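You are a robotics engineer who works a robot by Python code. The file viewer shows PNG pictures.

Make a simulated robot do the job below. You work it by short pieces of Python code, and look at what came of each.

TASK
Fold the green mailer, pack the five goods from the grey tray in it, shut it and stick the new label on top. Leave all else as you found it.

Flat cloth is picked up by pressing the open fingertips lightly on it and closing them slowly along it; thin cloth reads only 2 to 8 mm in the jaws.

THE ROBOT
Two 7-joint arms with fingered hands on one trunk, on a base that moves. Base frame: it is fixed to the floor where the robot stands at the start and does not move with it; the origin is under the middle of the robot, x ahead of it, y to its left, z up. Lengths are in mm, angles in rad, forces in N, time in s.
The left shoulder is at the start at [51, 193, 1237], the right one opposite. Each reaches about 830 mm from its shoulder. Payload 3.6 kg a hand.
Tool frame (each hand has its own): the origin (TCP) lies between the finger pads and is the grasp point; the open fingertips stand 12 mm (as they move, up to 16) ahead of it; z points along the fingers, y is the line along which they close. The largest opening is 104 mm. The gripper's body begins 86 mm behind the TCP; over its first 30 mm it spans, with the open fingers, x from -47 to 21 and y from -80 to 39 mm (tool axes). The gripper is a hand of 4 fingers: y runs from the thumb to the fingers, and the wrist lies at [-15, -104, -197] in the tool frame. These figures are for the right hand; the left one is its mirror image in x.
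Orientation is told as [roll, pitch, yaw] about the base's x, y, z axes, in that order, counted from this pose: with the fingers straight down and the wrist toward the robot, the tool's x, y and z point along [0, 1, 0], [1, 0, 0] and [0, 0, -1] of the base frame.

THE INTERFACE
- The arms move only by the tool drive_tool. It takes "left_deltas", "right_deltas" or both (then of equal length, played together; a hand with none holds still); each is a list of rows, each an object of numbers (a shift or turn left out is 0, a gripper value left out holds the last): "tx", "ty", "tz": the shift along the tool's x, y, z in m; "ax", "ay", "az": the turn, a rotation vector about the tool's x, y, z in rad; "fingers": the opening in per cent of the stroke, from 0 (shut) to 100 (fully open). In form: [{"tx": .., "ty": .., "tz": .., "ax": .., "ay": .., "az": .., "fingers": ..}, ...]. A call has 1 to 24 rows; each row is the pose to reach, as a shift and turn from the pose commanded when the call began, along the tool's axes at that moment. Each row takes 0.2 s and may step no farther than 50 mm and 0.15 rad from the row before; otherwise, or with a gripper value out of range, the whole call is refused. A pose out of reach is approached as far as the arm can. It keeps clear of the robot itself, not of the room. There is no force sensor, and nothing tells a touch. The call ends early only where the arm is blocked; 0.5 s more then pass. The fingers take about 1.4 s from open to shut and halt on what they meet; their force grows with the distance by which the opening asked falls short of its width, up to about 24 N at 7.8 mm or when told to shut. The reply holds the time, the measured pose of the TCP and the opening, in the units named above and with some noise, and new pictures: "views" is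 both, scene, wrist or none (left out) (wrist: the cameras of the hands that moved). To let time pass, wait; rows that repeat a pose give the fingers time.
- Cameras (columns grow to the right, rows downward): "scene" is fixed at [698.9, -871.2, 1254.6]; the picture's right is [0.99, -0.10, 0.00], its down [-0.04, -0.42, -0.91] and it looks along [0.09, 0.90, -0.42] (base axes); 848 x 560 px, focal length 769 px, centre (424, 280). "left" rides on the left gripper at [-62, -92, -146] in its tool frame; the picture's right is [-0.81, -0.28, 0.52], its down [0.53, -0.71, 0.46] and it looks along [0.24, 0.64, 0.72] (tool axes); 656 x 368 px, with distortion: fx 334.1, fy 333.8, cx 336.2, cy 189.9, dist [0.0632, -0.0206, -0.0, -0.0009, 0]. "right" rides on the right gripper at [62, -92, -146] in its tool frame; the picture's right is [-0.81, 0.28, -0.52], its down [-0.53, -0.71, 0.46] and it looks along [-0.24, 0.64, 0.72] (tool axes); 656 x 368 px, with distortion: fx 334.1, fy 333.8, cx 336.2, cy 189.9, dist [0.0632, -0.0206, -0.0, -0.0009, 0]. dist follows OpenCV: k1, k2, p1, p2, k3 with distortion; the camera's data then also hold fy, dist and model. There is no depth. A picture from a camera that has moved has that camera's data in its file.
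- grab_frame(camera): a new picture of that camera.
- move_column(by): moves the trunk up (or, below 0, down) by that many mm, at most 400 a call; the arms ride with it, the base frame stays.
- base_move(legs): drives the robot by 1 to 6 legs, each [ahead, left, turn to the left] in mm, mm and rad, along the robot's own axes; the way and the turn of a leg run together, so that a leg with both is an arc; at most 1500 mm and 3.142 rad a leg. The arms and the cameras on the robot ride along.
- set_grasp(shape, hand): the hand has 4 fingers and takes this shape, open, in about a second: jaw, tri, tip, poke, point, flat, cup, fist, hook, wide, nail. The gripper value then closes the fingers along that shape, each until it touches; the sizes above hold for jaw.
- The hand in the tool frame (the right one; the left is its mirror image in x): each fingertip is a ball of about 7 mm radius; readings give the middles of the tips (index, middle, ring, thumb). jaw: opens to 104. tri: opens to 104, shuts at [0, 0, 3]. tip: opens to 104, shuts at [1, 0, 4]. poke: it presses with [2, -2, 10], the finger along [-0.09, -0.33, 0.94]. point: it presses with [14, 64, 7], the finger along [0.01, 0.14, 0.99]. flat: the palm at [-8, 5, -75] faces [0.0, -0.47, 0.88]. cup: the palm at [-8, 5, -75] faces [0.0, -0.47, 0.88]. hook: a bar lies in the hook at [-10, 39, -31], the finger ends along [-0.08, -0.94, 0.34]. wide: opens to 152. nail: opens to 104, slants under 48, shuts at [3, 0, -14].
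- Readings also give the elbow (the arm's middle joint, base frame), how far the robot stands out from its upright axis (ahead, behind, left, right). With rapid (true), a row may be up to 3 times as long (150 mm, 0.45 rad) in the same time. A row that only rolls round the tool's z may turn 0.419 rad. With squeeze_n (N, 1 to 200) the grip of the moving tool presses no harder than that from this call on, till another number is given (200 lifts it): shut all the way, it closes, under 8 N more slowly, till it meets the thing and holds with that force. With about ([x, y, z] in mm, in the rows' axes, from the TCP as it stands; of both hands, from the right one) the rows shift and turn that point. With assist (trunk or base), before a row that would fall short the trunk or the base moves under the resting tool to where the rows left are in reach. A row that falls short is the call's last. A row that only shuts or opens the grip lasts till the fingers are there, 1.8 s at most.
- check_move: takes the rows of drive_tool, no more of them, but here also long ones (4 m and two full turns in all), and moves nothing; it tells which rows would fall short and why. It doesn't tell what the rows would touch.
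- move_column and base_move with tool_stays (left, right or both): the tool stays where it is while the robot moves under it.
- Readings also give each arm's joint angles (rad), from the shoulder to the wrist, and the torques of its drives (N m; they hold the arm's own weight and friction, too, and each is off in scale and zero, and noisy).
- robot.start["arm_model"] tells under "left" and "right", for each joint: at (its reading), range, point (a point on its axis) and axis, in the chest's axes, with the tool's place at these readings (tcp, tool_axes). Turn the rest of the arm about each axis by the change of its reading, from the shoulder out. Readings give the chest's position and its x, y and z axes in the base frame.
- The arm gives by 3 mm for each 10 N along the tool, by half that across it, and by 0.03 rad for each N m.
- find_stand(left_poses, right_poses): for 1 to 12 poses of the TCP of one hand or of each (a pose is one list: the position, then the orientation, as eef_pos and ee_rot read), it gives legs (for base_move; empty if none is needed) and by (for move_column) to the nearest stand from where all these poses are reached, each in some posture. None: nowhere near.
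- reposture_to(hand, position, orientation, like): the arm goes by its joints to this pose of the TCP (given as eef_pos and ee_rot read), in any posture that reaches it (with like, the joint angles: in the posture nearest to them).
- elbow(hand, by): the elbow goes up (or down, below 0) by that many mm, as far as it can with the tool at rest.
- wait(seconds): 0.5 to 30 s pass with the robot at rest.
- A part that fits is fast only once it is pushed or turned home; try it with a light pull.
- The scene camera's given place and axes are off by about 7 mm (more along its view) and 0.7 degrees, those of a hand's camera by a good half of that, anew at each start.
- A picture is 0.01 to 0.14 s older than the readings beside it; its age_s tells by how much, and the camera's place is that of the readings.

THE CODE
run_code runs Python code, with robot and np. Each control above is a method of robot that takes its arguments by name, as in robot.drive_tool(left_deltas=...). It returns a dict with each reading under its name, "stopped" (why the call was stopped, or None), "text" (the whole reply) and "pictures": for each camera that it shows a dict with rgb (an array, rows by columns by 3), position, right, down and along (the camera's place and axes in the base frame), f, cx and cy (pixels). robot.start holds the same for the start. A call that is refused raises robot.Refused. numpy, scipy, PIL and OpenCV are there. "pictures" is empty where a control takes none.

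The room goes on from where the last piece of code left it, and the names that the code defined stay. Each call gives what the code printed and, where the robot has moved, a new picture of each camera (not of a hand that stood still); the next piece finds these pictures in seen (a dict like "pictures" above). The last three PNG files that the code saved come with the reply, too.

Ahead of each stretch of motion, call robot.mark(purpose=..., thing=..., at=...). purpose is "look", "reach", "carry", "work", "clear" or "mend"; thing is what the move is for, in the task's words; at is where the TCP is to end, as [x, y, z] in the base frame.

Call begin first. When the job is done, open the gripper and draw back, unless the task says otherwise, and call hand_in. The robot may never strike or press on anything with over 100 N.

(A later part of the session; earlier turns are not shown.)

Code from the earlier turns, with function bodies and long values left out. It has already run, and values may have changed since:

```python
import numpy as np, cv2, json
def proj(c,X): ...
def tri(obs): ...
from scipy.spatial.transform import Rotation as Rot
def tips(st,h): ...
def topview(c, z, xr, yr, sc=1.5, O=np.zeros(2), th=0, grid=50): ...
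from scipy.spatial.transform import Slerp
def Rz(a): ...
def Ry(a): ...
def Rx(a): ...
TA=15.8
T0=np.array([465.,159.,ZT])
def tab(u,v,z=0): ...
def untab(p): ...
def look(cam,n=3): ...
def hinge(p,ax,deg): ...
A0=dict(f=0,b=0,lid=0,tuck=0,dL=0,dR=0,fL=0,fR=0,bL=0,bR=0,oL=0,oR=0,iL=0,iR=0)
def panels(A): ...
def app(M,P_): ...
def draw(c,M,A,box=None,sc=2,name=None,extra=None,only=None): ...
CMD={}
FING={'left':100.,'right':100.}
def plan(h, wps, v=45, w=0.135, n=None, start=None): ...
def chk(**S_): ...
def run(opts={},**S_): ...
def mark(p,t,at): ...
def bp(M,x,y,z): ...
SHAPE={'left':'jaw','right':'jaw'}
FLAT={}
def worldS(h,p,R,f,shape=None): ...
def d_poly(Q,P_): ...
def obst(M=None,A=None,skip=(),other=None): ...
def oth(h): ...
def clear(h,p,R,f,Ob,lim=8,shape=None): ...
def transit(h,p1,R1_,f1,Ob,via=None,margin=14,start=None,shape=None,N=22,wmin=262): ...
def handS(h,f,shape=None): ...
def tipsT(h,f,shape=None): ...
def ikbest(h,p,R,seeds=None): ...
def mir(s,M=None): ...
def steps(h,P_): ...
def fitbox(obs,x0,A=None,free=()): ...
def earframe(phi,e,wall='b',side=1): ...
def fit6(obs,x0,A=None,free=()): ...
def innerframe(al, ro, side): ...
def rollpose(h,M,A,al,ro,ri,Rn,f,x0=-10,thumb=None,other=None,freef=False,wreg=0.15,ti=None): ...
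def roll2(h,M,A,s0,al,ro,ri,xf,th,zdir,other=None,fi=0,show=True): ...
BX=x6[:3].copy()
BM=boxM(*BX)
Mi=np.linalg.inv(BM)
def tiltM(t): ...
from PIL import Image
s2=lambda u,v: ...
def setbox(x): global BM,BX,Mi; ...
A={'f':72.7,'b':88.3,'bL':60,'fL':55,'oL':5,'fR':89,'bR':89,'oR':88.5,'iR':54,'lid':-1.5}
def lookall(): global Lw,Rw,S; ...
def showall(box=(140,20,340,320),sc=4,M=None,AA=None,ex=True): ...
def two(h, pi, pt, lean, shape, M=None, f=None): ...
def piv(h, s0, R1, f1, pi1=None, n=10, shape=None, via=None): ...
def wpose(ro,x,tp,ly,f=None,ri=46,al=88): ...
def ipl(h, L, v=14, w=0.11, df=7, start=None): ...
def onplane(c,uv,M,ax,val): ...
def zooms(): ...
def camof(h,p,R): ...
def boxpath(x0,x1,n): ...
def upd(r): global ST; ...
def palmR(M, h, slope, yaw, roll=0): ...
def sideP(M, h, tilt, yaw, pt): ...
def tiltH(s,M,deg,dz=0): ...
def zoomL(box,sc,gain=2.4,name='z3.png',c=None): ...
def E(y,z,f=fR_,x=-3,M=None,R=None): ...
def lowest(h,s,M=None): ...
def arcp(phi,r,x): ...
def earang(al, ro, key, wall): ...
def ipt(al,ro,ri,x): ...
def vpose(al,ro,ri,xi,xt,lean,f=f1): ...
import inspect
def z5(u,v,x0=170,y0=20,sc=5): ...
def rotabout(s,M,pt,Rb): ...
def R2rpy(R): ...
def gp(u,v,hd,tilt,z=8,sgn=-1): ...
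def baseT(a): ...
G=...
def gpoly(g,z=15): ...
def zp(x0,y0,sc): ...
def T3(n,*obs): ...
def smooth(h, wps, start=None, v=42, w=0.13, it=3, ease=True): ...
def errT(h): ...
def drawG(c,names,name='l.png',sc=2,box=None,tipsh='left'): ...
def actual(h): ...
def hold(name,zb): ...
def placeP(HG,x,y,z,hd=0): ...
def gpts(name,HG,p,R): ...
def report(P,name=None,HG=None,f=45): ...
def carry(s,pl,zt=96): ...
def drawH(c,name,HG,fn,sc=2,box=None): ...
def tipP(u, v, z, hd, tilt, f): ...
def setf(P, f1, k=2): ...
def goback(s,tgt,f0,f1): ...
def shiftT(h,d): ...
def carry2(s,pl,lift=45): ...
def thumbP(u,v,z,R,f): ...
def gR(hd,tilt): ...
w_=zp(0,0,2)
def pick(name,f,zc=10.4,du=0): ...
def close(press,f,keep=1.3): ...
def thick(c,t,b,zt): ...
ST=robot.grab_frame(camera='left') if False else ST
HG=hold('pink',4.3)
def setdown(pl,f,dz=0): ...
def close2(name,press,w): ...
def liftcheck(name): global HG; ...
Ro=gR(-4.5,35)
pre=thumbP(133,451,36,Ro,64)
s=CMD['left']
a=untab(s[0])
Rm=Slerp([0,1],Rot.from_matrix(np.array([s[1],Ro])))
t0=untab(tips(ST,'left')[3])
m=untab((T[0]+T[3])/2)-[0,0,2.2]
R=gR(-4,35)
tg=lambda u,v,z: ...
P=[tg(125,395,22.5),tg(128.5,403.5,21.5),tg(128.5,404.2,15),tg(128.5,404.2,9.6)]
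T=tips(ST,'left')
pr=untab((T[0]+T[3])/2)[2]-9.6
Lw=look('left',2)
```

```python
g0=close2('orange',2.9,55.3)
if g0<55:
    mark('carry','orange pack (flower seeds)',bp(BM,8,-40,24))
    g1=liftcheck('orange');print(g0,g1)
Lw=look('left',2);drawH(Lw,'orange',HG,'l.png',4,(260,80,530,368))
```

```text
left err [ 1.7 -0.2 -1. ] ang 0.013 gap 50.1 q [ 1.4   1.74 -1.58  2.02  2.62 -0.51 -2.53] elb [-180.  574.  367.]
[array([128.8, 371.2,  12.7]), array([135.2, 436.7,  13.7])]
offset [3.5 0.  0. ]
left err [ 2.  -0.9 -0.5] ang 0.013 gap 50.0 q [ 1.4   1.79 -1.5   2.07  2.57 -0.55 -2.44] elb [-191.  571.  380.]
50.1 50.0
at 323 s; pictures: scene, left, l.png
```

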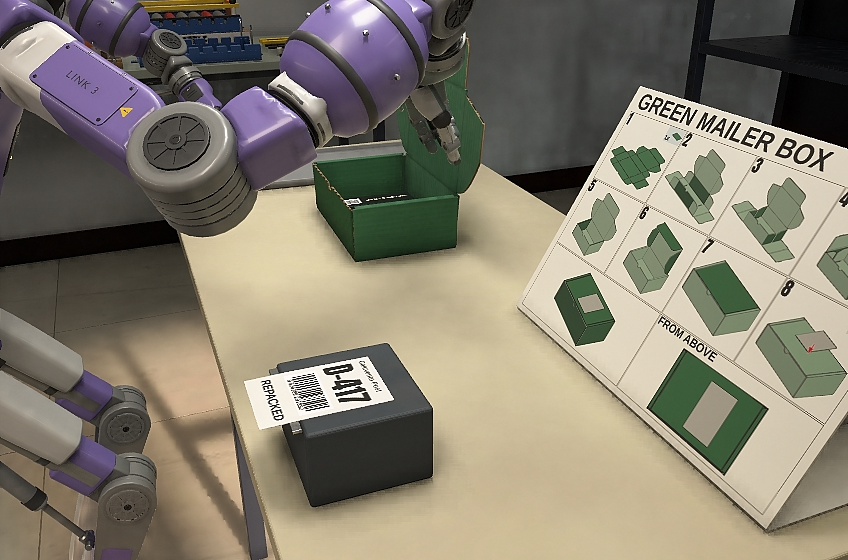

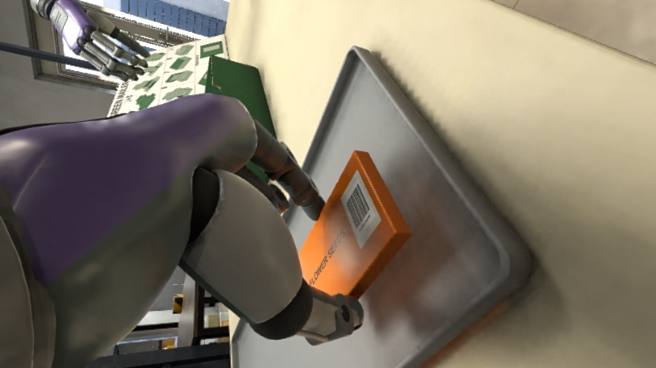

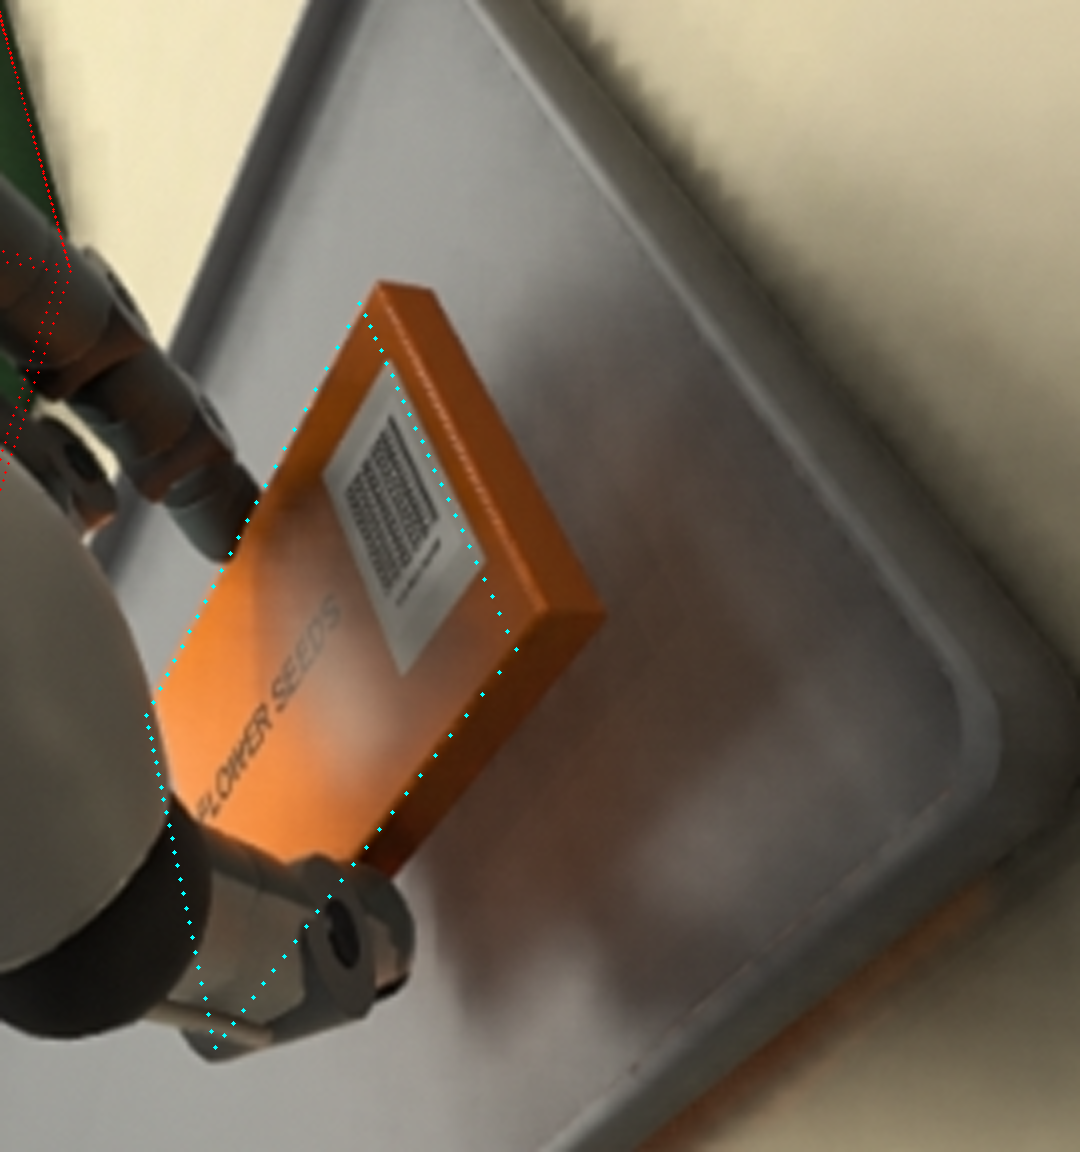

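```python
pl=placeP(HG,10,-41,11.3)
s=CMD['left'];a=untab(s[0]);b=untab(pl[0]);Rm=Slerp([0,1],Rot.from_matrix(np.array([s[1],pl[1]])))
P=smooth('left',[(tab(152,372,98),Rm(.2).as_matrix(),0),(tab(250,220,118),Rm(.75).as_matrix(),0),(tab(b[0]-16,110,119),pl[1],0),(tab(b[0]-4,b[1]+1,114),pl[1],0),(tab(b[0],b[1],62),pl[1],0)],v=42)
print(steps('left',P));report(P+[(*pl,0)],'orange',HG,f=55)
run(left=P)
if ST['left_finger_gap']>46:
    setdown(pl,63)
Rw=look('right',2);draw(Rw,BM,A,(160,0,460,240),4,'r.png',only=('base',))
```

```text
(np.float64(40.3), np.float64(0.006))
[136. 393.  62.] W347   | 
[153. 369.  88.] W332   | 
[174. 337. 100.] W319   | 
[196. 304. 107.] W312   | 
[217. 270. 111.] W309   | 
[238. 235. 115.] W310   | 
[257. 200. 117.] W315   | 
[273. 163. 119.] W323   | 
[286. 125. 118.] W332   | 
[295.  86. 118.] W342   | 
[301.  46. 116.] W353   | 
[305.   6. 110.] W368   | 
[309. -15.  80.] W383   | 
[311. -15.  62.] W387   | 
[311. -15.  24.] W398 base:f0_9 9  | base 10
left err [-0.5 -0.7  0.7] ang 0.021 gap 50.2 q [ 1.56  0.42 -1.3   1.74  0.86 -0.84 -0.49] elb [ 95. 364. 211.]
left err [-2.2 -1.7  2. ] ang 0.017 gap 50.3 q [ 1.49  0.41 -1.32  1.69  0.79 -0.78 -0.51] elb [ 88. 360. 193.]
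down [[  9.9 -75.1  21. ]
 [ 12.5 -10.   22.3]]
left gap 64.0
at 329 s; pictures: scene, left, r.png
```

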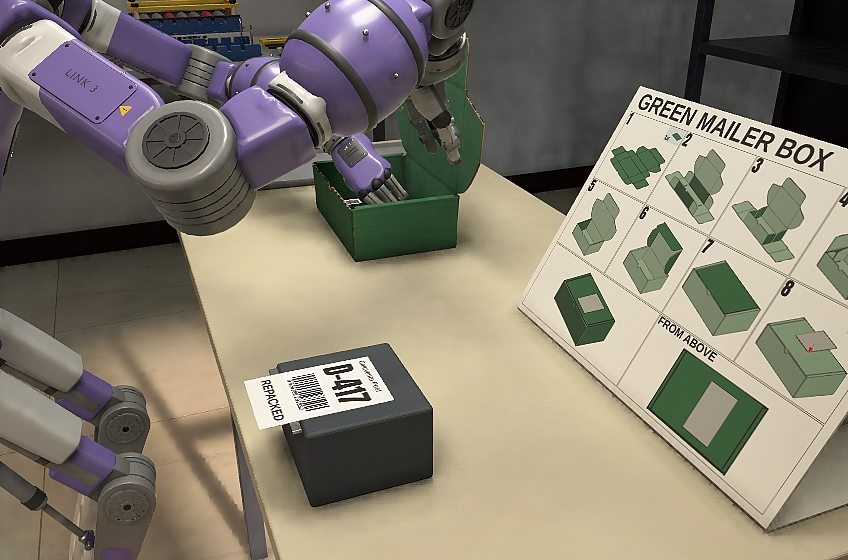

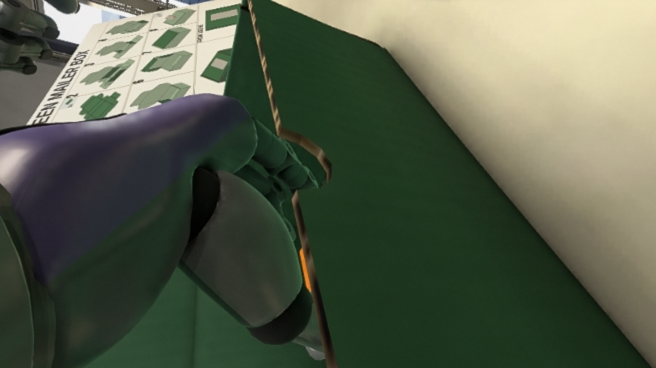

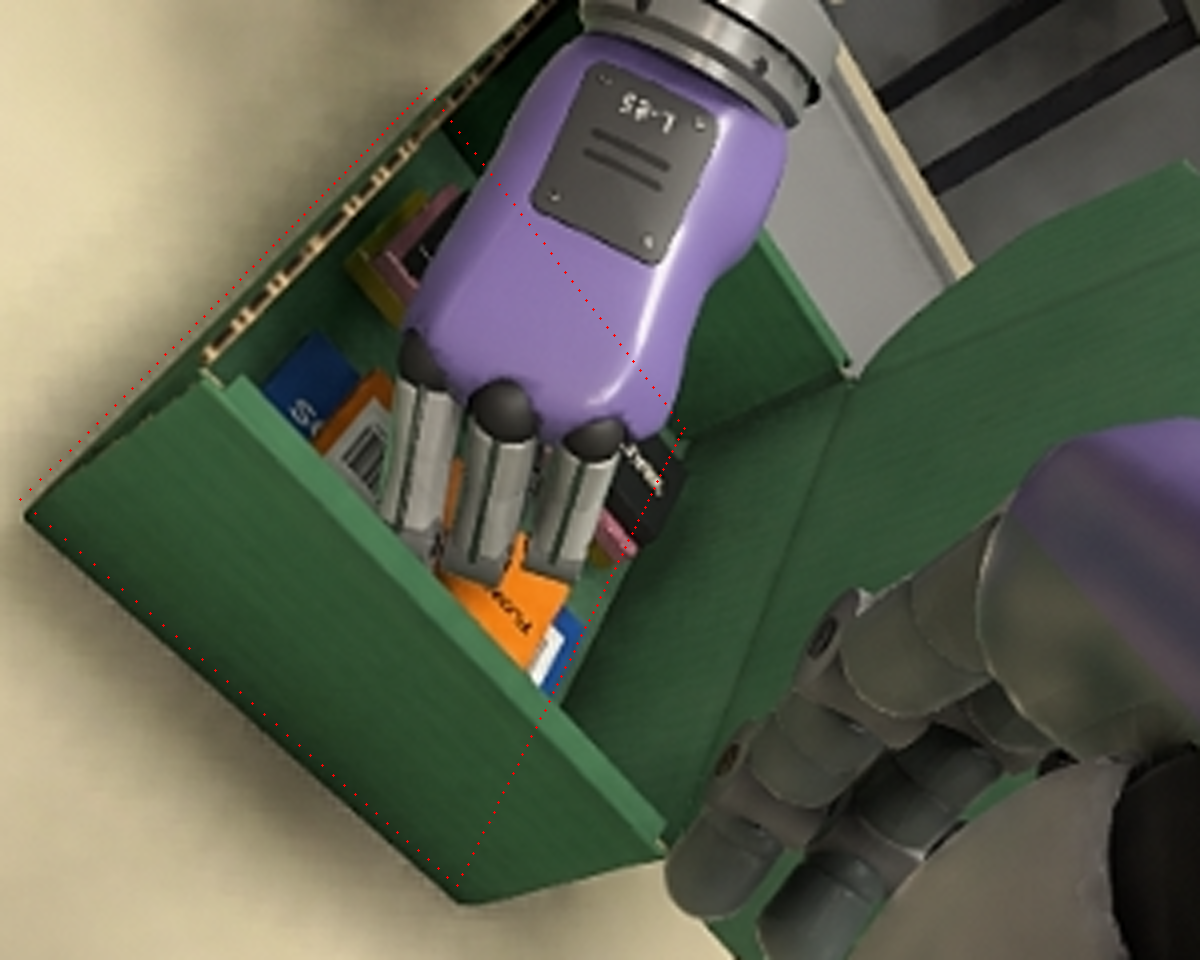

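```python
S=look('scene',6);Rw=look('right',6)
draw(Rw,BM,A,(300,10,600,270),4,'r.png',only=('lid','tuck','dL','dR'))
draw(S,BM,A,(370,10,500,270),5,'s.png',only=('lid','tuck','dL','dR','b'))
print(FLAT,A,BX)
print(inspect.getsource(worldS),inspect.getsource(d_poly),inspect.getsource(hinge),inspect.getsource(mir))
```

```text
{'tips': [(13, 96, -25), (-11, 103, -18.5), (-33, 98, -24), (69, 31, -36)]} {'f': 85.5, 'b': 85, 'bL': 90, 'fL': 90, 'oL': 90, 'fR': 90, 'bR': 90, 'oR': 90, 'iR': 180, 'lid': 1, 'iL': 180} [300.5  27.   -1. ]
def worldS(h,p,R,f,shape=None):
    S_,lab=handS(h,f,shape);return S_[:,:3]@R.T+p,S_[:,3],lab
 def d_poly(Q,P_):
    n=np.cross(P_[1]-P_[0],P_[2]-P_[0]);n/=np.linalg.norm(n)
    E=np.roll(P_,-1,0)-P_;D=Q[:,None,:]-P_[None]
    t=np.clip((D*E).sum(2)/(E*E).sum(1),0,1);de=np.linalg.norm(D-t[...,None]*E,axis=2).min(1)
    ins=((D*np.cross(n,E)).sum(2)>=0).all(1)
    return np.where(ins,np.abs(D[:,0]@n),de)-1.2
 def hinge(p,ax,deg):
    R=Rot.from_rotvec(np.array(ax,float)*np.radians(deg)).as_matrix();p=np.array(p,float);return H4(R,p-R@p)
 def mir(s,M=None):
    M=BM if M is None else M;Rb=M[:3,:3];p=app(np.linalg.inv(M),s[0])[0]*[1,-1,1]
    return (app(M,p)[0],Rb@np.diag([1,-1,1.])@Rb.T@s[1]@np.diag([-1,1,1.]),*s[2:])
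at 329 s; pictures: r.png, s.png
```

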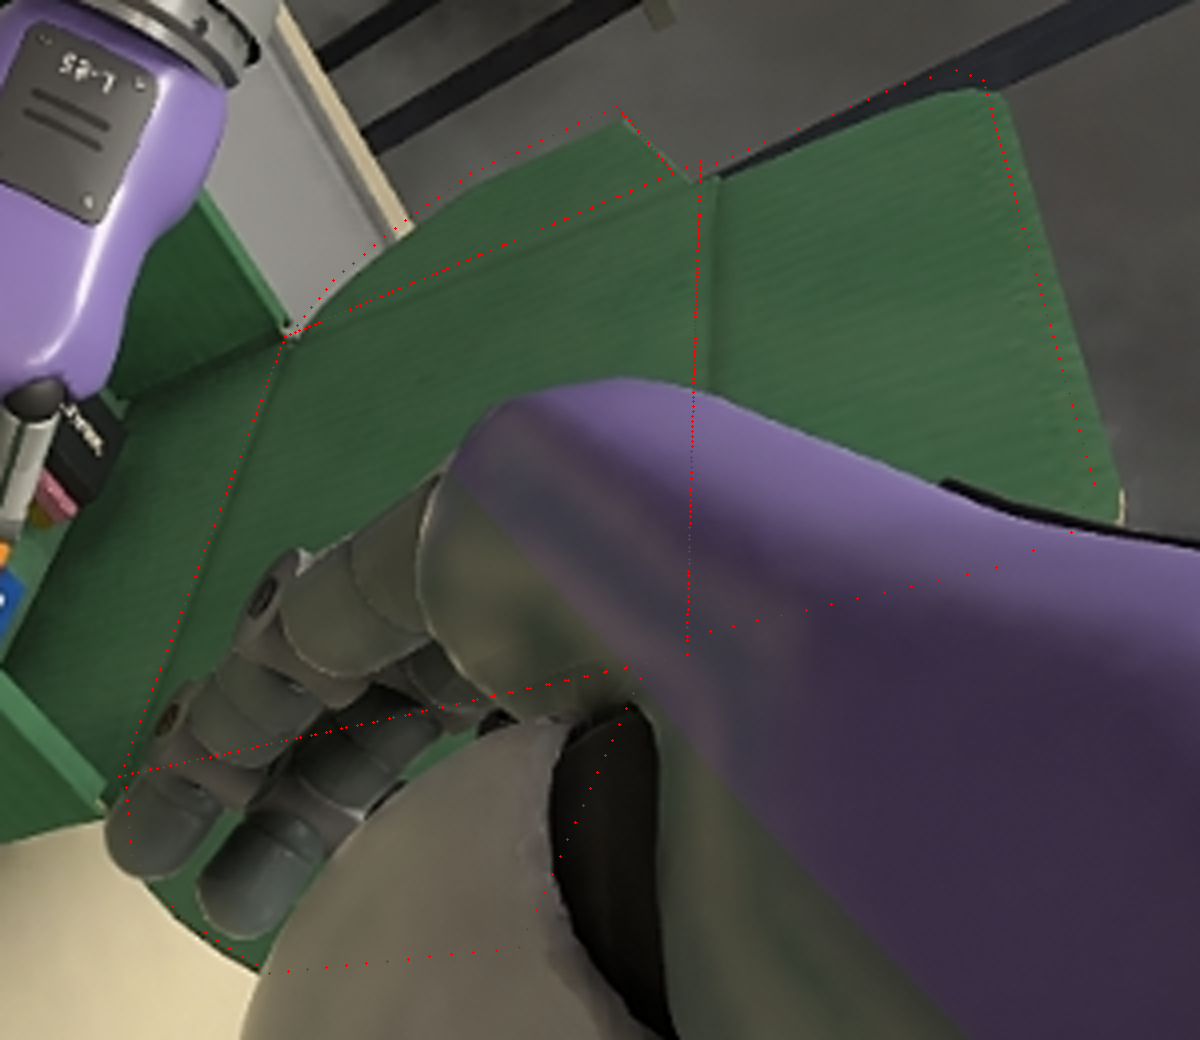

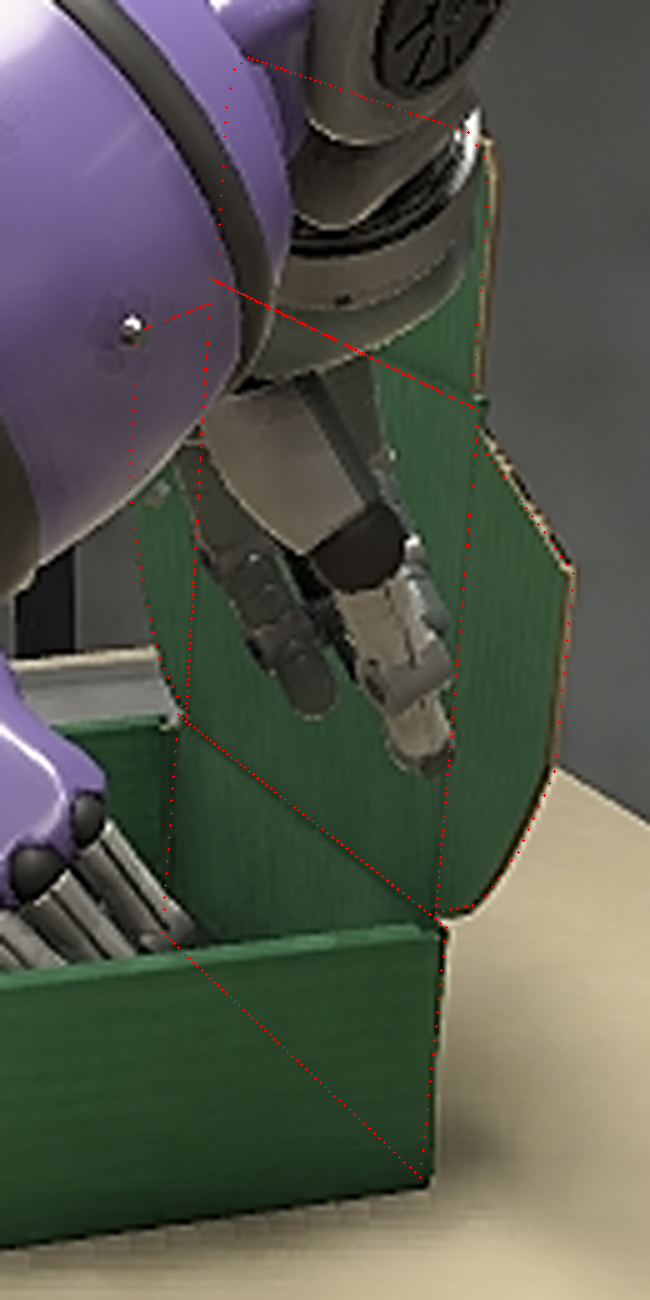

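```python
from scipy.optimize import brentq
def lidM(A_):
    A_={**A0,**A_};return hinge((76,0,0),(0,-1,0),A_['b'])@hinge((154,0,0),(0,-1,0),A_['lid'])
def lp(A_,r,y,depth):   # box-frame point from lid coordinates
    return app(lidM(A_),np.array([154+r,y,depth],float))[0]
def toLid(A_,Pb): q=app(np.linalg.inv(lidM(A_)),Pb);return q-[154,0,0]
I4=np.eye(4)
def clamp(th,tilt,f,d,r,A_,gapL=2.5,roll=0,off=0):
    c,s=np.cos(np.radians(th)),np.sin(np.radians(th));AA={**A_,'dR':th};W=panels(AA)['dR']
    nb=lidM(A_)[:3,:3]@np.array([0,s,c])     # flap's inner normal
    def mk(yaw):
        R=Rz(yaw)@Ry(-tilt)@Rx(roll)@sideP(I4,'right',0,0,(0,0,0))[1]
        S_,lab=handS('right',f,'wide');t=lp(A_,r,-109.5-d*c,d*s)-nb*30
        p=t-R@S_[39,:3];Q=S_[30:40,:3]@R.T+p
        for k in np.arange(0,40,.25):
            if (d_poly(Q+nb*k,W)-S_[30:40,3]).min()<=off: break
        p=p+nb*k;return p,R,S_
    def g(yaw):
        p,R,S_=mk(yaw);q=toLid(A_,S_[:30,:3]@R.T+p);return (q[:,2]-S_[:30,3]).min()-1.2-gapL
    yaw=brentq(g,-30,50,xtol=.05);p,R,_=mk(yaw);return p,R,f,yaw
def rep(s,AA,h='right',lim=7,shape='wide'):
    p,R,f=s[:3];pw,Rw_=app(BM,p)[0],BM[:3,:3]@R
    T=toLid(AA,tipsT(h,f,shape)@R.T+p).round().astype(int).tolist()
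    Q,r_,lab=worldS(h,p,R,f,shape)
    return '%s f%.0f ymax%.0f '%(T,f,(Q[:,1]+r_).max())+clear(h,pw,Rw_,f,obst(BM,AA),lim,shape)
for tilt in (15,22):
  print('tilt',tilt)
  for th,f,d in ((0,68,50),(15,66,50),(30,62,50),(45,56,48),(60,48,45),(75,38,42),(90,26,39),(96,14,38)):
    s=clamp(th,tilt,f,d,101,A);print(th,'yaw%.0f'%s[3],s[0].round(),rep(s,{**A,'dR':th}))
```

```text
tilt 15
0 yaw31 [  83. -109.  179.] [[93, -61, 41], [98, -52, 27], [107, -43, 15], [101, -160, -24]] f68 ymax-36 W585 lid:f2_9 6, tuck:palm -5, dR:th_5 -0
15 yaw23 [  77. -111.  180.] [[95, -60, 39], [100, -53, 24], [109, -46, 11], [101, -164, -10]] f66 ymax-39 W560 lid:f2_9 3, tuck:palm 1, dR:th_5 -0
30 yaw16 [  69. -111.  181.] [[96, -60, 40], [101, -55, 25], [110, -51, 11], [101, -164, 6]] f62 ymax-42 W535 lid:f2_9 3, dR:th_5 -0
45 yaw9 [  61. -108.  182.] [[97, -59, 41], [102, -56, 25], [111, -53, 11], [101, -157, 20]] f56 ymax-40 W511 lid:f2_9 2, dR:th_5 -0
60 yaw3 [  56. -102.  183.] [[97, -59, 41], [103, -57, 25], [112, -56, 11], [101, -146, 31]] f48 ymax-37 W490 lid:f2_9 2, dR:th_6 -0
75 yaw-1 [ 53. -96. 183.] [[98, -60, 41], [103, -60, 25], [112, -59, 11], [101, -133, 37]] f38 ymax-35 W475 lid:f2_9 3, dR:th_6 -0
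90 yaw-3 [ 52. -90. 184.] [[98, -63, 41], [104, -64, 25], [113, -64, 11], [101, -118, 39]] f26 ymax-34 W468 lid:f2_9 2, dR:th_9 -0
96 yaw-5 [ 52. -95. 184.] [[98, -77, 41], [104, -79, 25], [113, -79, 11], [101, -114, 39]] f14 ymax-44 W465 lid:f2_9 3, tuck:f2_4 6, dR:th_9 -0
tilt 22
0 yaw30 [  87. -108.  178.] [[93, -60, 35], [100, -51, 22], [111, -44, 11], [101, -160, -28]] f68 ymax-37 W565 lid:f2_9 3, tuck:palm 4, dR:th_5 -0
15 yaw24 [  79. -112.  179.] [[94, -61, 37], [101, -54, 23], [112, -48, 11], [101, -165, -14]] f66 ymax-41 W541 lid:f2_9 3, dR:th_5 -0
30 yaw16 [  71. -113.  181.] [[95, -62, 38], [102, -57, 23], [113, -53, 11], [101, -166, 3]] f62 ymax-45 W513 lid:f2_9 3, dR:th_5 -0
45 yaw9 [  63. -110.  182.] [[96, -61, 39], [103, -58, 24], [114, -56, 11], [101, -159, 18]] f56 ymax-43 W486 lid:f2_9 2, dR:th_5 -0
60 yaw3 [  57. -103.  183.] [[97, -60, 39], [104, -59, 24], [115, -58, 11], [101, -148, 30]] f48 ymax-39 W462 lid:f2_9 2, dR:th_5 -0
75 yaw-2 [ 53. -97. 183.] [[97, -61, 39], [105, -61, 24], [115, -61, 11], [101, -134, 37]] f38 ymax-36 W444 lid:f2_9 3, dR:th_6 -0
90 yaw-5 [ 52. -90. 184.] [[98, -63, 39], [105, -64, 24], [116, -65, 11], [101, -118, 39]] f26 ymax-34 W435 lid:f2_9 2, dR:th_6 -0
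96 yaw-8 [ 53. -95. 184.] [[98, -77, 39], [105, -79, 24], [116, -80, 11], [101, -114, 39]] f14 ymax-43 W430 lid:f2_9 2, dR:th_9 -0
at 329 s; pictures: none, as the robot has not moved
```

```python
def W_(s,h='right',M=None):
    M=BM if M is None else M
    w=(app(M,s[0])[0],M[:3,:3]@s[1],s[2]);return w if h=='right' else mir(w,M)
s0=clamp(0,24,75,50,103,A,gapL=9,off=7);print(s0[3],s0[0],rep(s0,A,lim=14))
up=(s0[0]-s0[1][:,2]*50,s0[1],75);print(rep(up,A,lim=14))
for h in ('right','left'):
    for s in (up,s0): print(h,ikbest(h,*W_(s,h)[:2],[ST[h+'_joint angles']]))
sL=(*CMD['left'],63);mid=(bp(BM,-8,35,165),sideP(BM,'left',30,0,(0,0,0))[1],63)
PL=smooth('left',[(sL[0]+BM[:3,:3]@[-12,2,95],sL[1],63),mid],v=42);report(PL,f=63)
print(clear('left',mid[0],mid[1],100,obst(BM,A,other=oth('right')),25,'wide'))
```

```text
31.680915372895914 [  86.41577859 -104.03387233  176.95120684] [[94, -53, 41], [101, -44, 28], [112, -37, 17], [103, -160, -30]] f75 ymax-30 W561 lid:f2_9 9, tuck:palm 6, dR:th_5 -0
[[139, -63, 62], [146, -55, 49], [157, -47, 38], [147, -170, -10]] f75 ymax-40 W553 
right [ 1.91  0.64 -1.01  1.13  1.93 -1.6  -1.72] e0/0.00 m0.41 j6 W553 elb[  99. -291.  322.]
right [ 1.84  0.56 -0.98  1.03  1.86 -1.57 -1.81] e0/0.00 m0.44 j6 W561 elb[ 108. -271.  300.]
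left [ 1.93  0.48 -1.04  1.12  1.89 -1.52 -1.63] e0/0.00 m0.48 j6 W549 elb[123. 383. 322.]
left [ 1.87  0.41 -1.04  1.01  1.83 -1.49 -1.73] e0/0.00 m0.52 j6 W559 elb[128. 363. 302.]
[309. -14.  43.] W390  
[304. -12.  78.] W377  
[300.  -4. 112.] W367  
[297.  20. 138.] W360  
[294.  49. 158.] W358  
[293.  62. 166.] W358  
W358
at 329 s; pictures: none, as the robot has not moved
```

```python
src=inspect.getsource(clamp).replace('nb*30','nb*50').replace('np.arange(0,40,.25)','np.arange(0,60,.25)');exec(src)
for f,r in ((75,103),(68,108),(75,108)):
    s0=clamp(0,24,f,50,r,A,gapL=9,off=6);print(s0[3],s0[0].round(),rep(s0,A,lim=14))
mark('clear','orange pack (flower seeds)',mid[0])
run(left=PL)
r=upd(robot.set_grasp(shape='wide',hand='left'));SHAPE['left']='wide';FING['left']=100
lookall()
draw(Lw,BM,A,None,2,'l.png',only=('lid','tuck','dL','dR','base','b'))
draw(Rw,BM,A,(160,0,460,240),4,'r.png',only=('base',))
```

```text
36.50880468202963 [  91. -107.  176.] [[94, -59, 41], [101, -49, 29], [112, -41, 18], [103, -160, -39]] f75 ymax-34 W579 lid:f2_9 10, tuck:palm 3, dR:th_4 6
34.98088955429612 [  87. -111.  185.] [[99, -65, 40], [107, -56, 28], [118, -48, 17], [108, -160, -32]] f68 ymax-41 W573 lid:f2_9 9, tuck:palm 11, dR:th_5 6
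33.7982198916305 [  89. -105.  182.] [[99, -55, 41], [106, -46, 28], [117, -38, 17], [108, -160, -34]] f75 ymax-31 W571 lid:f2_9 9, tuck:palm 5, dR:th_5 6
left err [-1.7  1.  -0.7] ang 0.016 gap 64.1 q [ 1.73  0.64 -1.16  1.95  1.2  -1.06 -0.52] elb [ 88. 424. 271.]
at 332 s; pictures: scene, left, l.png, r.png
```

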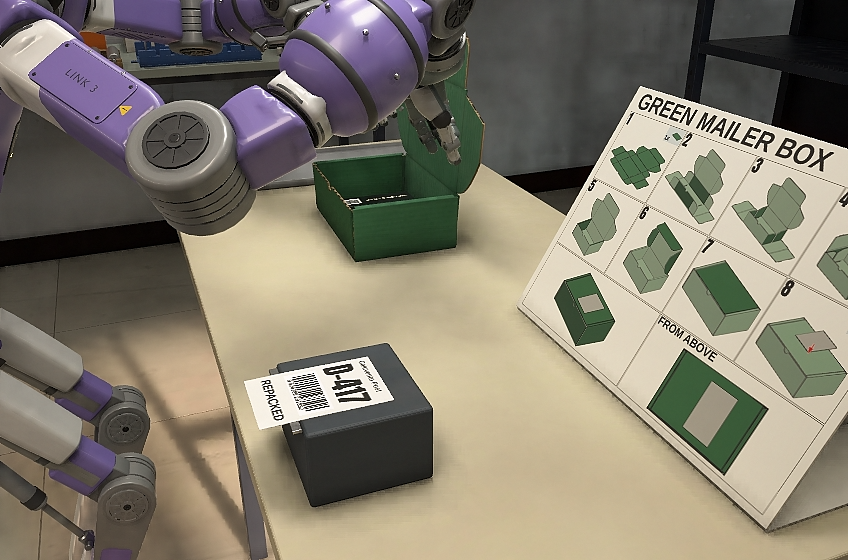

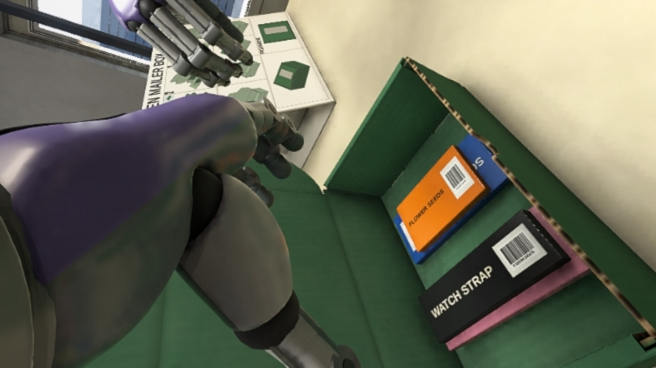

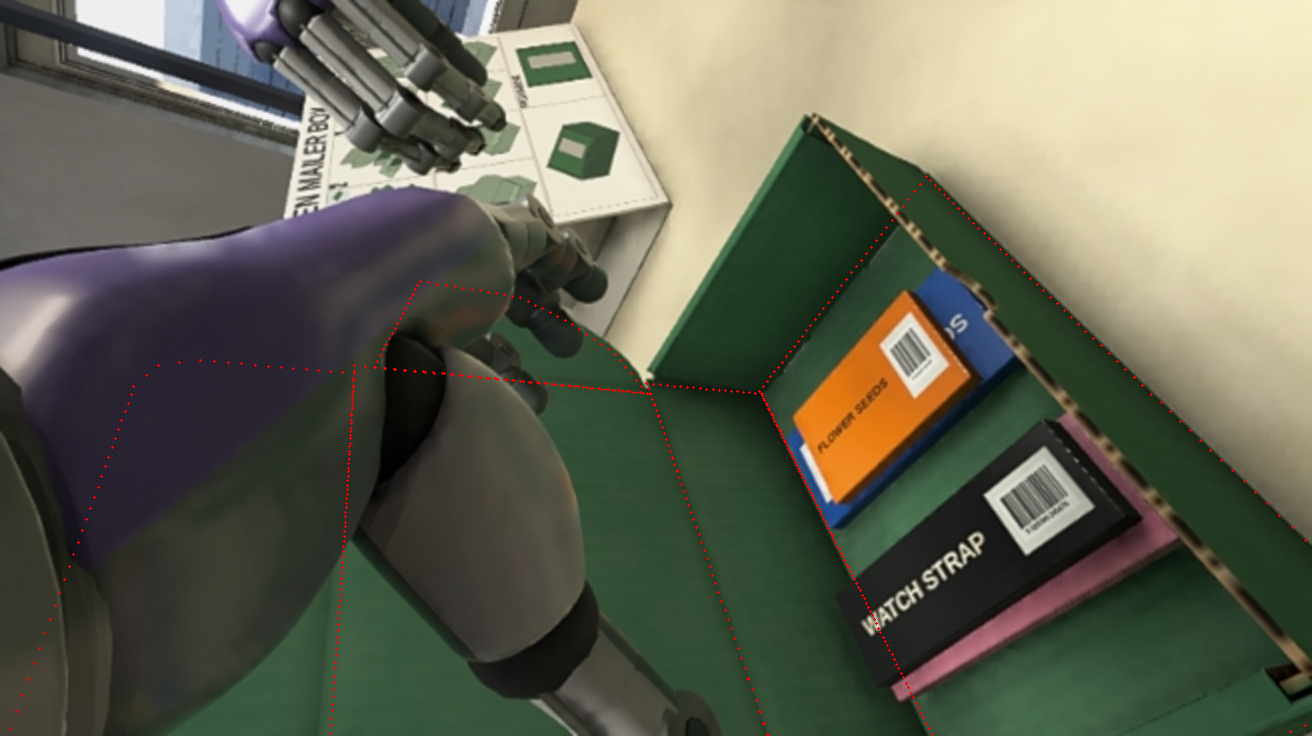

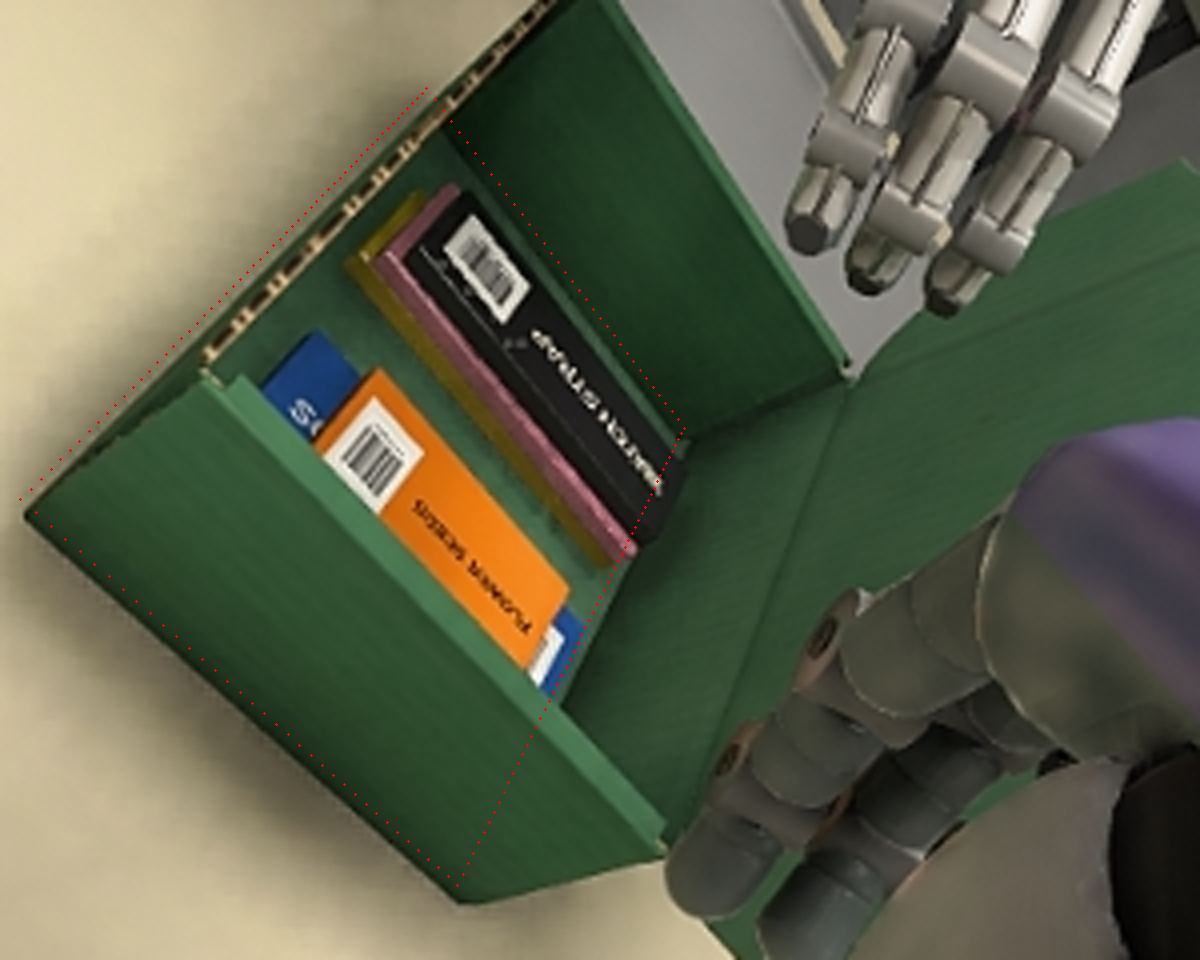

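```python
S=look('scene',6);Rw=look('right',6);Lw=look('left',6)
zoomL((420,10,600,190),6,1.8,'z3.png',Rw)
zoomL((430,50,500,270),6,1.5,'z4.png',S)
zoomL((300,150,420,230),9,2.2,'z5.png',Lw)
```

```text
at 332 s; pictures: z3.png, z4.png, z5.png
```

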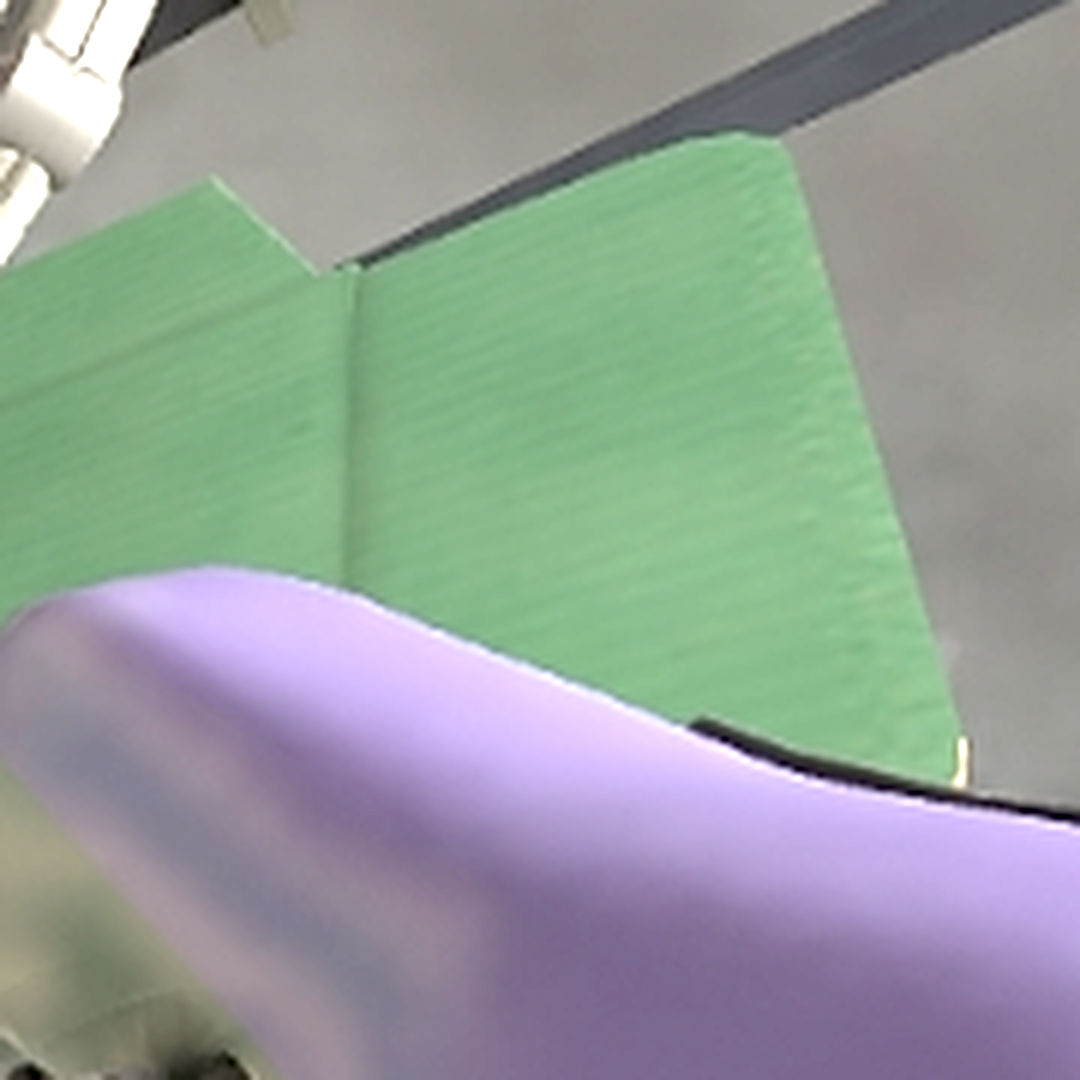

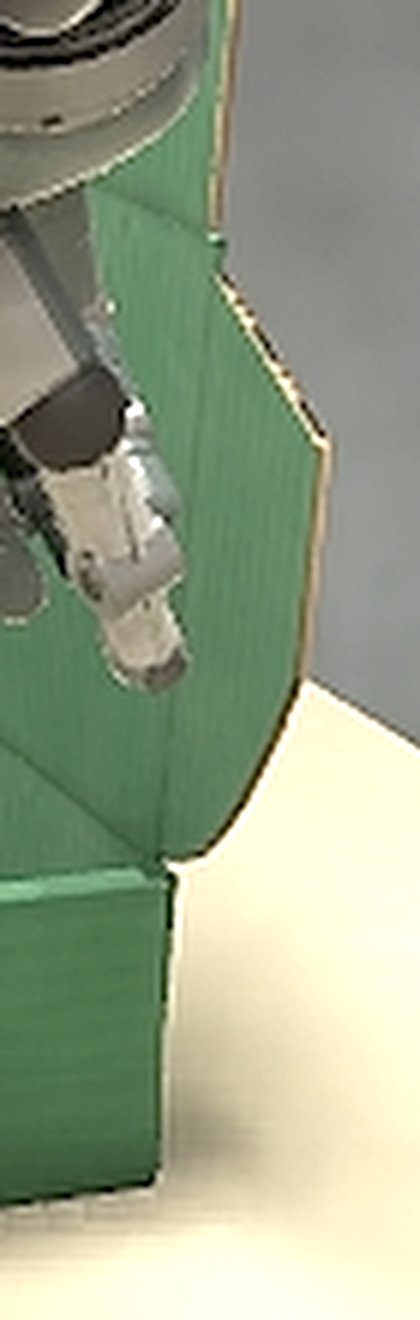

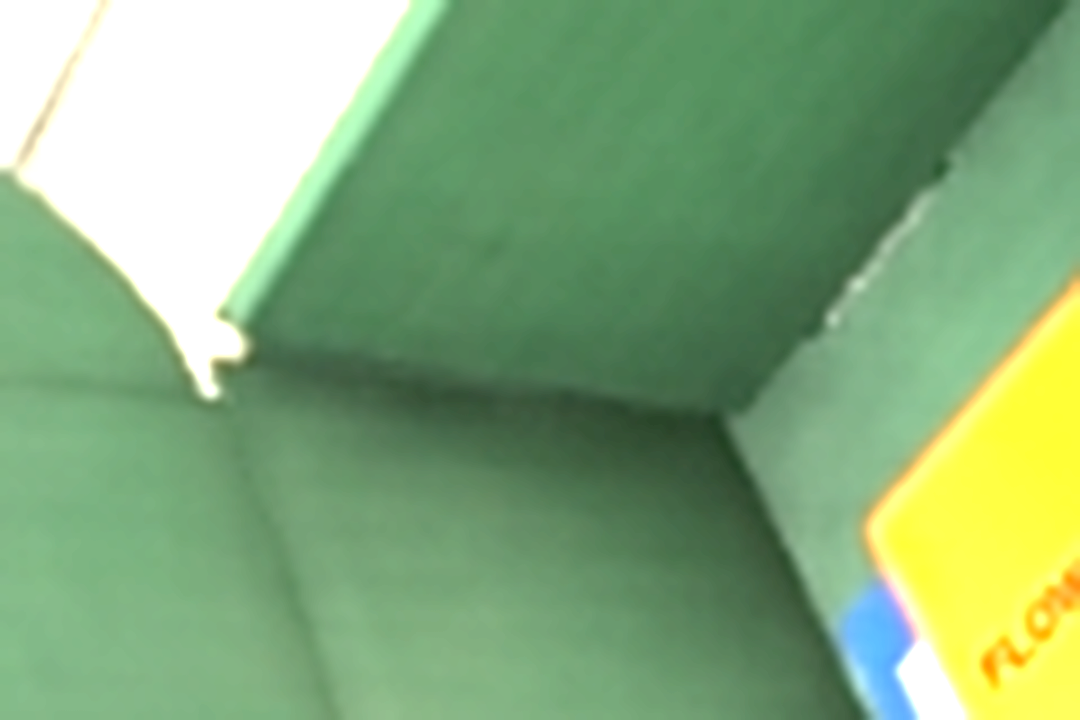

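```python
r6=zp(420,10,6);s6=zp(430,50,6);l9=zp(300,150,9);r4=zp(160,0,4)
obs=[(Rw,r6(212,177),'dL',4),(Rw,r6(318,274),'dL',5),(Rw,r6(357,264),'lid',2),(S,s6(324,443),'dR',4),(S,s6(218,278),'dR',5),(S,s6(222,240),'lid',1),(S,s6(164,860),'lid',0),(Lw,l9(222,400),'lid',0),
 (Rw,r4(848,380),'lid',3),(Rw,r4(26,514),'oR',0),(S,s6(160,1184),'oR',1),(Lw,w_(928,176),'oR',0)]
for c,uv,n,i in obs: print(n,i,(np.array(uv)-proj(c,app(BM,panels(A)[n][i]))[0]).round(1))
x=fitbox(obs,BX,A,('b','lid'))
print(app(Mi,tri([(Lw,*l9(222,400)),(S,*s6(164,860))])[0]).round(1))
```

```text
dL 4 [1.2 3.1]
dL 5 [4.7 2.5]
lid 2 [4.4 3.7]
dR 4 [-0.7 -0.7]
dR 5 [ 1.1 -1.6]
lid 1 [ 1.3 -2.1]
lid 0 [ 0.3 -0.4]
lid 0 [-0.5 -2.4]
lid 3 [0.8 1. ]
oR 0 [3.2 5.3]
oR 1 [0.8 1.5]
oR 0 [-0.3  1.7]
[304.   27.1  -1.8] {'b': 87.3, 'lid': -2.2} median 1.4 bad [('oR', 0, 5)]
[[  81.8 -111.9   78.8]]
at 332 s; pictures: none, as the robot has not moved
```

```python
setbox([302.5,27,-1.6]);A.update(b=86,lid=-1)
s0=clamp(0,26,68,50,108,A,gapL=8,off=6)[:3];print(rep(s0,A,lim=14))
up=(s0[0]-s0[1][:,2]*52,s0[1],68);print(rep(up,A,lim=14))
Ob=obst(BM,A);Q={}
for h in ('right','left'):
    u_=W_(up,h);e_=W_(s0,h)
    T=transit(h,u_[0],u_[1],68,Ob,margin=16)
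    a=plan(h,T,v=34,w=.11);Q[h]=a
n=max(len(v) for v in Q.values())
for h in Q:
    u_=W_(up,h);e_=W_(s0,h);f0=FING[h]
    a=plan(h,transit(h,u_[0],u_[1],68,Ob,margin=16),n=n)
    a=[(p,R,f0+(68-f0)*min(1,(i+1)/5)) for i,(p,R,f) in enumerate(a)]
    Q[h]=a+plan(h,[e_],n=3,start=u_)
print(n,steps('left',Q['left']),steps('right',Q['right']))
for a,b in zip(Q['left'],Q['right']):
    print(app(Mi,a[0]).round(),clear('left',*a,obst(BM,A,other=worldS('right',*b)),14),'|',app(Mi,b[0]).round(),clear('right',*b,Ob,14))
chk(**Q)
```

```text
[[98, -65, 38], [106, -56, 26], [118, -48, 16], [108, -160, -34]] f68 ymax-41 W569 lid:f2_9 8, tuck:palm 13, dR:th_5 6
[[143, -78, 60], [151, -69, 49], [163, -61, 39], [153, -173, -11]] f68 ymax-54 W560 
right transit worst 0.0
left transit worst 0.0
right transit worst 0.0
left transit worst 0.0
6 (np.float64(23.7), np.float64(0.104)) (np.float64(23.0), np.float64(0.102))
[[  3.  50. 177.]] W387  | [[  21. -221.  193.]] W477 
[[ 16.  65. 189.]] W419  | [[  31. -201.  200.]] W492 
[[ 29.  80. 201.]] W452  | [[  41. -182.  208.]] W507 
[[ 42.  96. 213.]] W487  | [[  51. -163.  216.]] W524 
[[ 56. 111. 224.]] W524 dL:th_9 13 | [[  61. -144.  223.]] W542 
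[[ 71. 124. 231.]] W560  | [[  71. -124.  231.]] W560 
[[ 77. 120. 215.]] W563  | [[  77. -120.  215.]] W563 
[[ 83. 116. 200.]] W567 dL:th_7 11 | [[  83. -116.  200.]] W566 dR:th_7 11
[[ 89. 111. 184.]] W571 lid:f2_9 8, tuck:palm 13, dL:th_5 6 | [[  89. -111.  184.]] W569 lid:f2_9 8, tuck:palm 13, dR:th_5 6
9 rows: every row is in reach
left fingertips at the last pose, as now bent (base frame): [[768.0, 325.0, 994.0], [786.0, 322.0, 998.0], [800.0, 318.0, 1009.0], [834.0, 475.0, 995.0]]
right fingertips at the last pose, as now bent (base frame): [[839.0, 196.0, 982.0], [849.0, 208.0, 989.0], [856.0, 218.0, 1000.0], [886.0, 162.0, 985.0]]
at 332 s; pictures: scene
```

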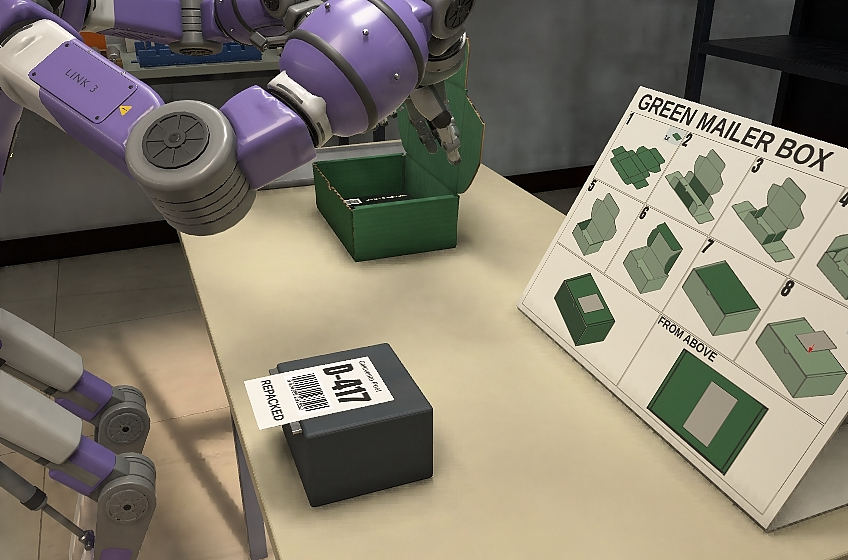

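```python
for h in Q: Q[h]=[(p+[0,0,dz],R,f) for (p,R,f),dz in zip(Q[h],(1,3,5,6,7,5,1,0,0))]
mark('reach','green mailer: dust flaps',Q['right'][-1][0])
run(dict(squeeze_n=200),**Q)
lookall()
on=('lid','tuck','dL','dR','b')
def show3(AA,on=on,box=(300,10,540,280),M=None):
    M=BM if M is None else M;e=np.r_[tips(ST,'left'),tips(ST,'right')]
    draw(S,M,AA,box,4,'s.png',only=on,extra=e);draw(Rw,M,AA,None,2,'r.png',only=on,extra=e);draw(Lw,M,AA,None,2,'l.png',only=on,extra=e)
show3(A)
for h in Q: print(h,toLid(A,app(Mi,tips(ST,h))).round(1).tolist())
```

```text
right err [-1.1 -1.7  2.7] ang 0.012 gap 104.9 q [ 1.72  0.46 -0.6   1.    1.57 -1.76 -1.86] elb [ 115. -250.  274.]
left err [-0.6 -0.  -1.6] ang 0.016 gap 105.8 q [ 1.89  0.38 -1.01  0.9   1.86 -1.56 -1.87] elb [132. 352. 312.]
right [[99.8, -67.2, 38.7], [108.0, -58.5, 26.1], [118.4, -50.9, 16.1], [111.4, -160.9, -31.2]]
left [[97.7, 65.9, 37.4], [105.2, 57.2, 26.5], [116.5, 48.3, 18.3], [106.6, 158.8, -31.9]]
at 334 s; pictures: scene, right, left, s.png, r.png, l.png
```

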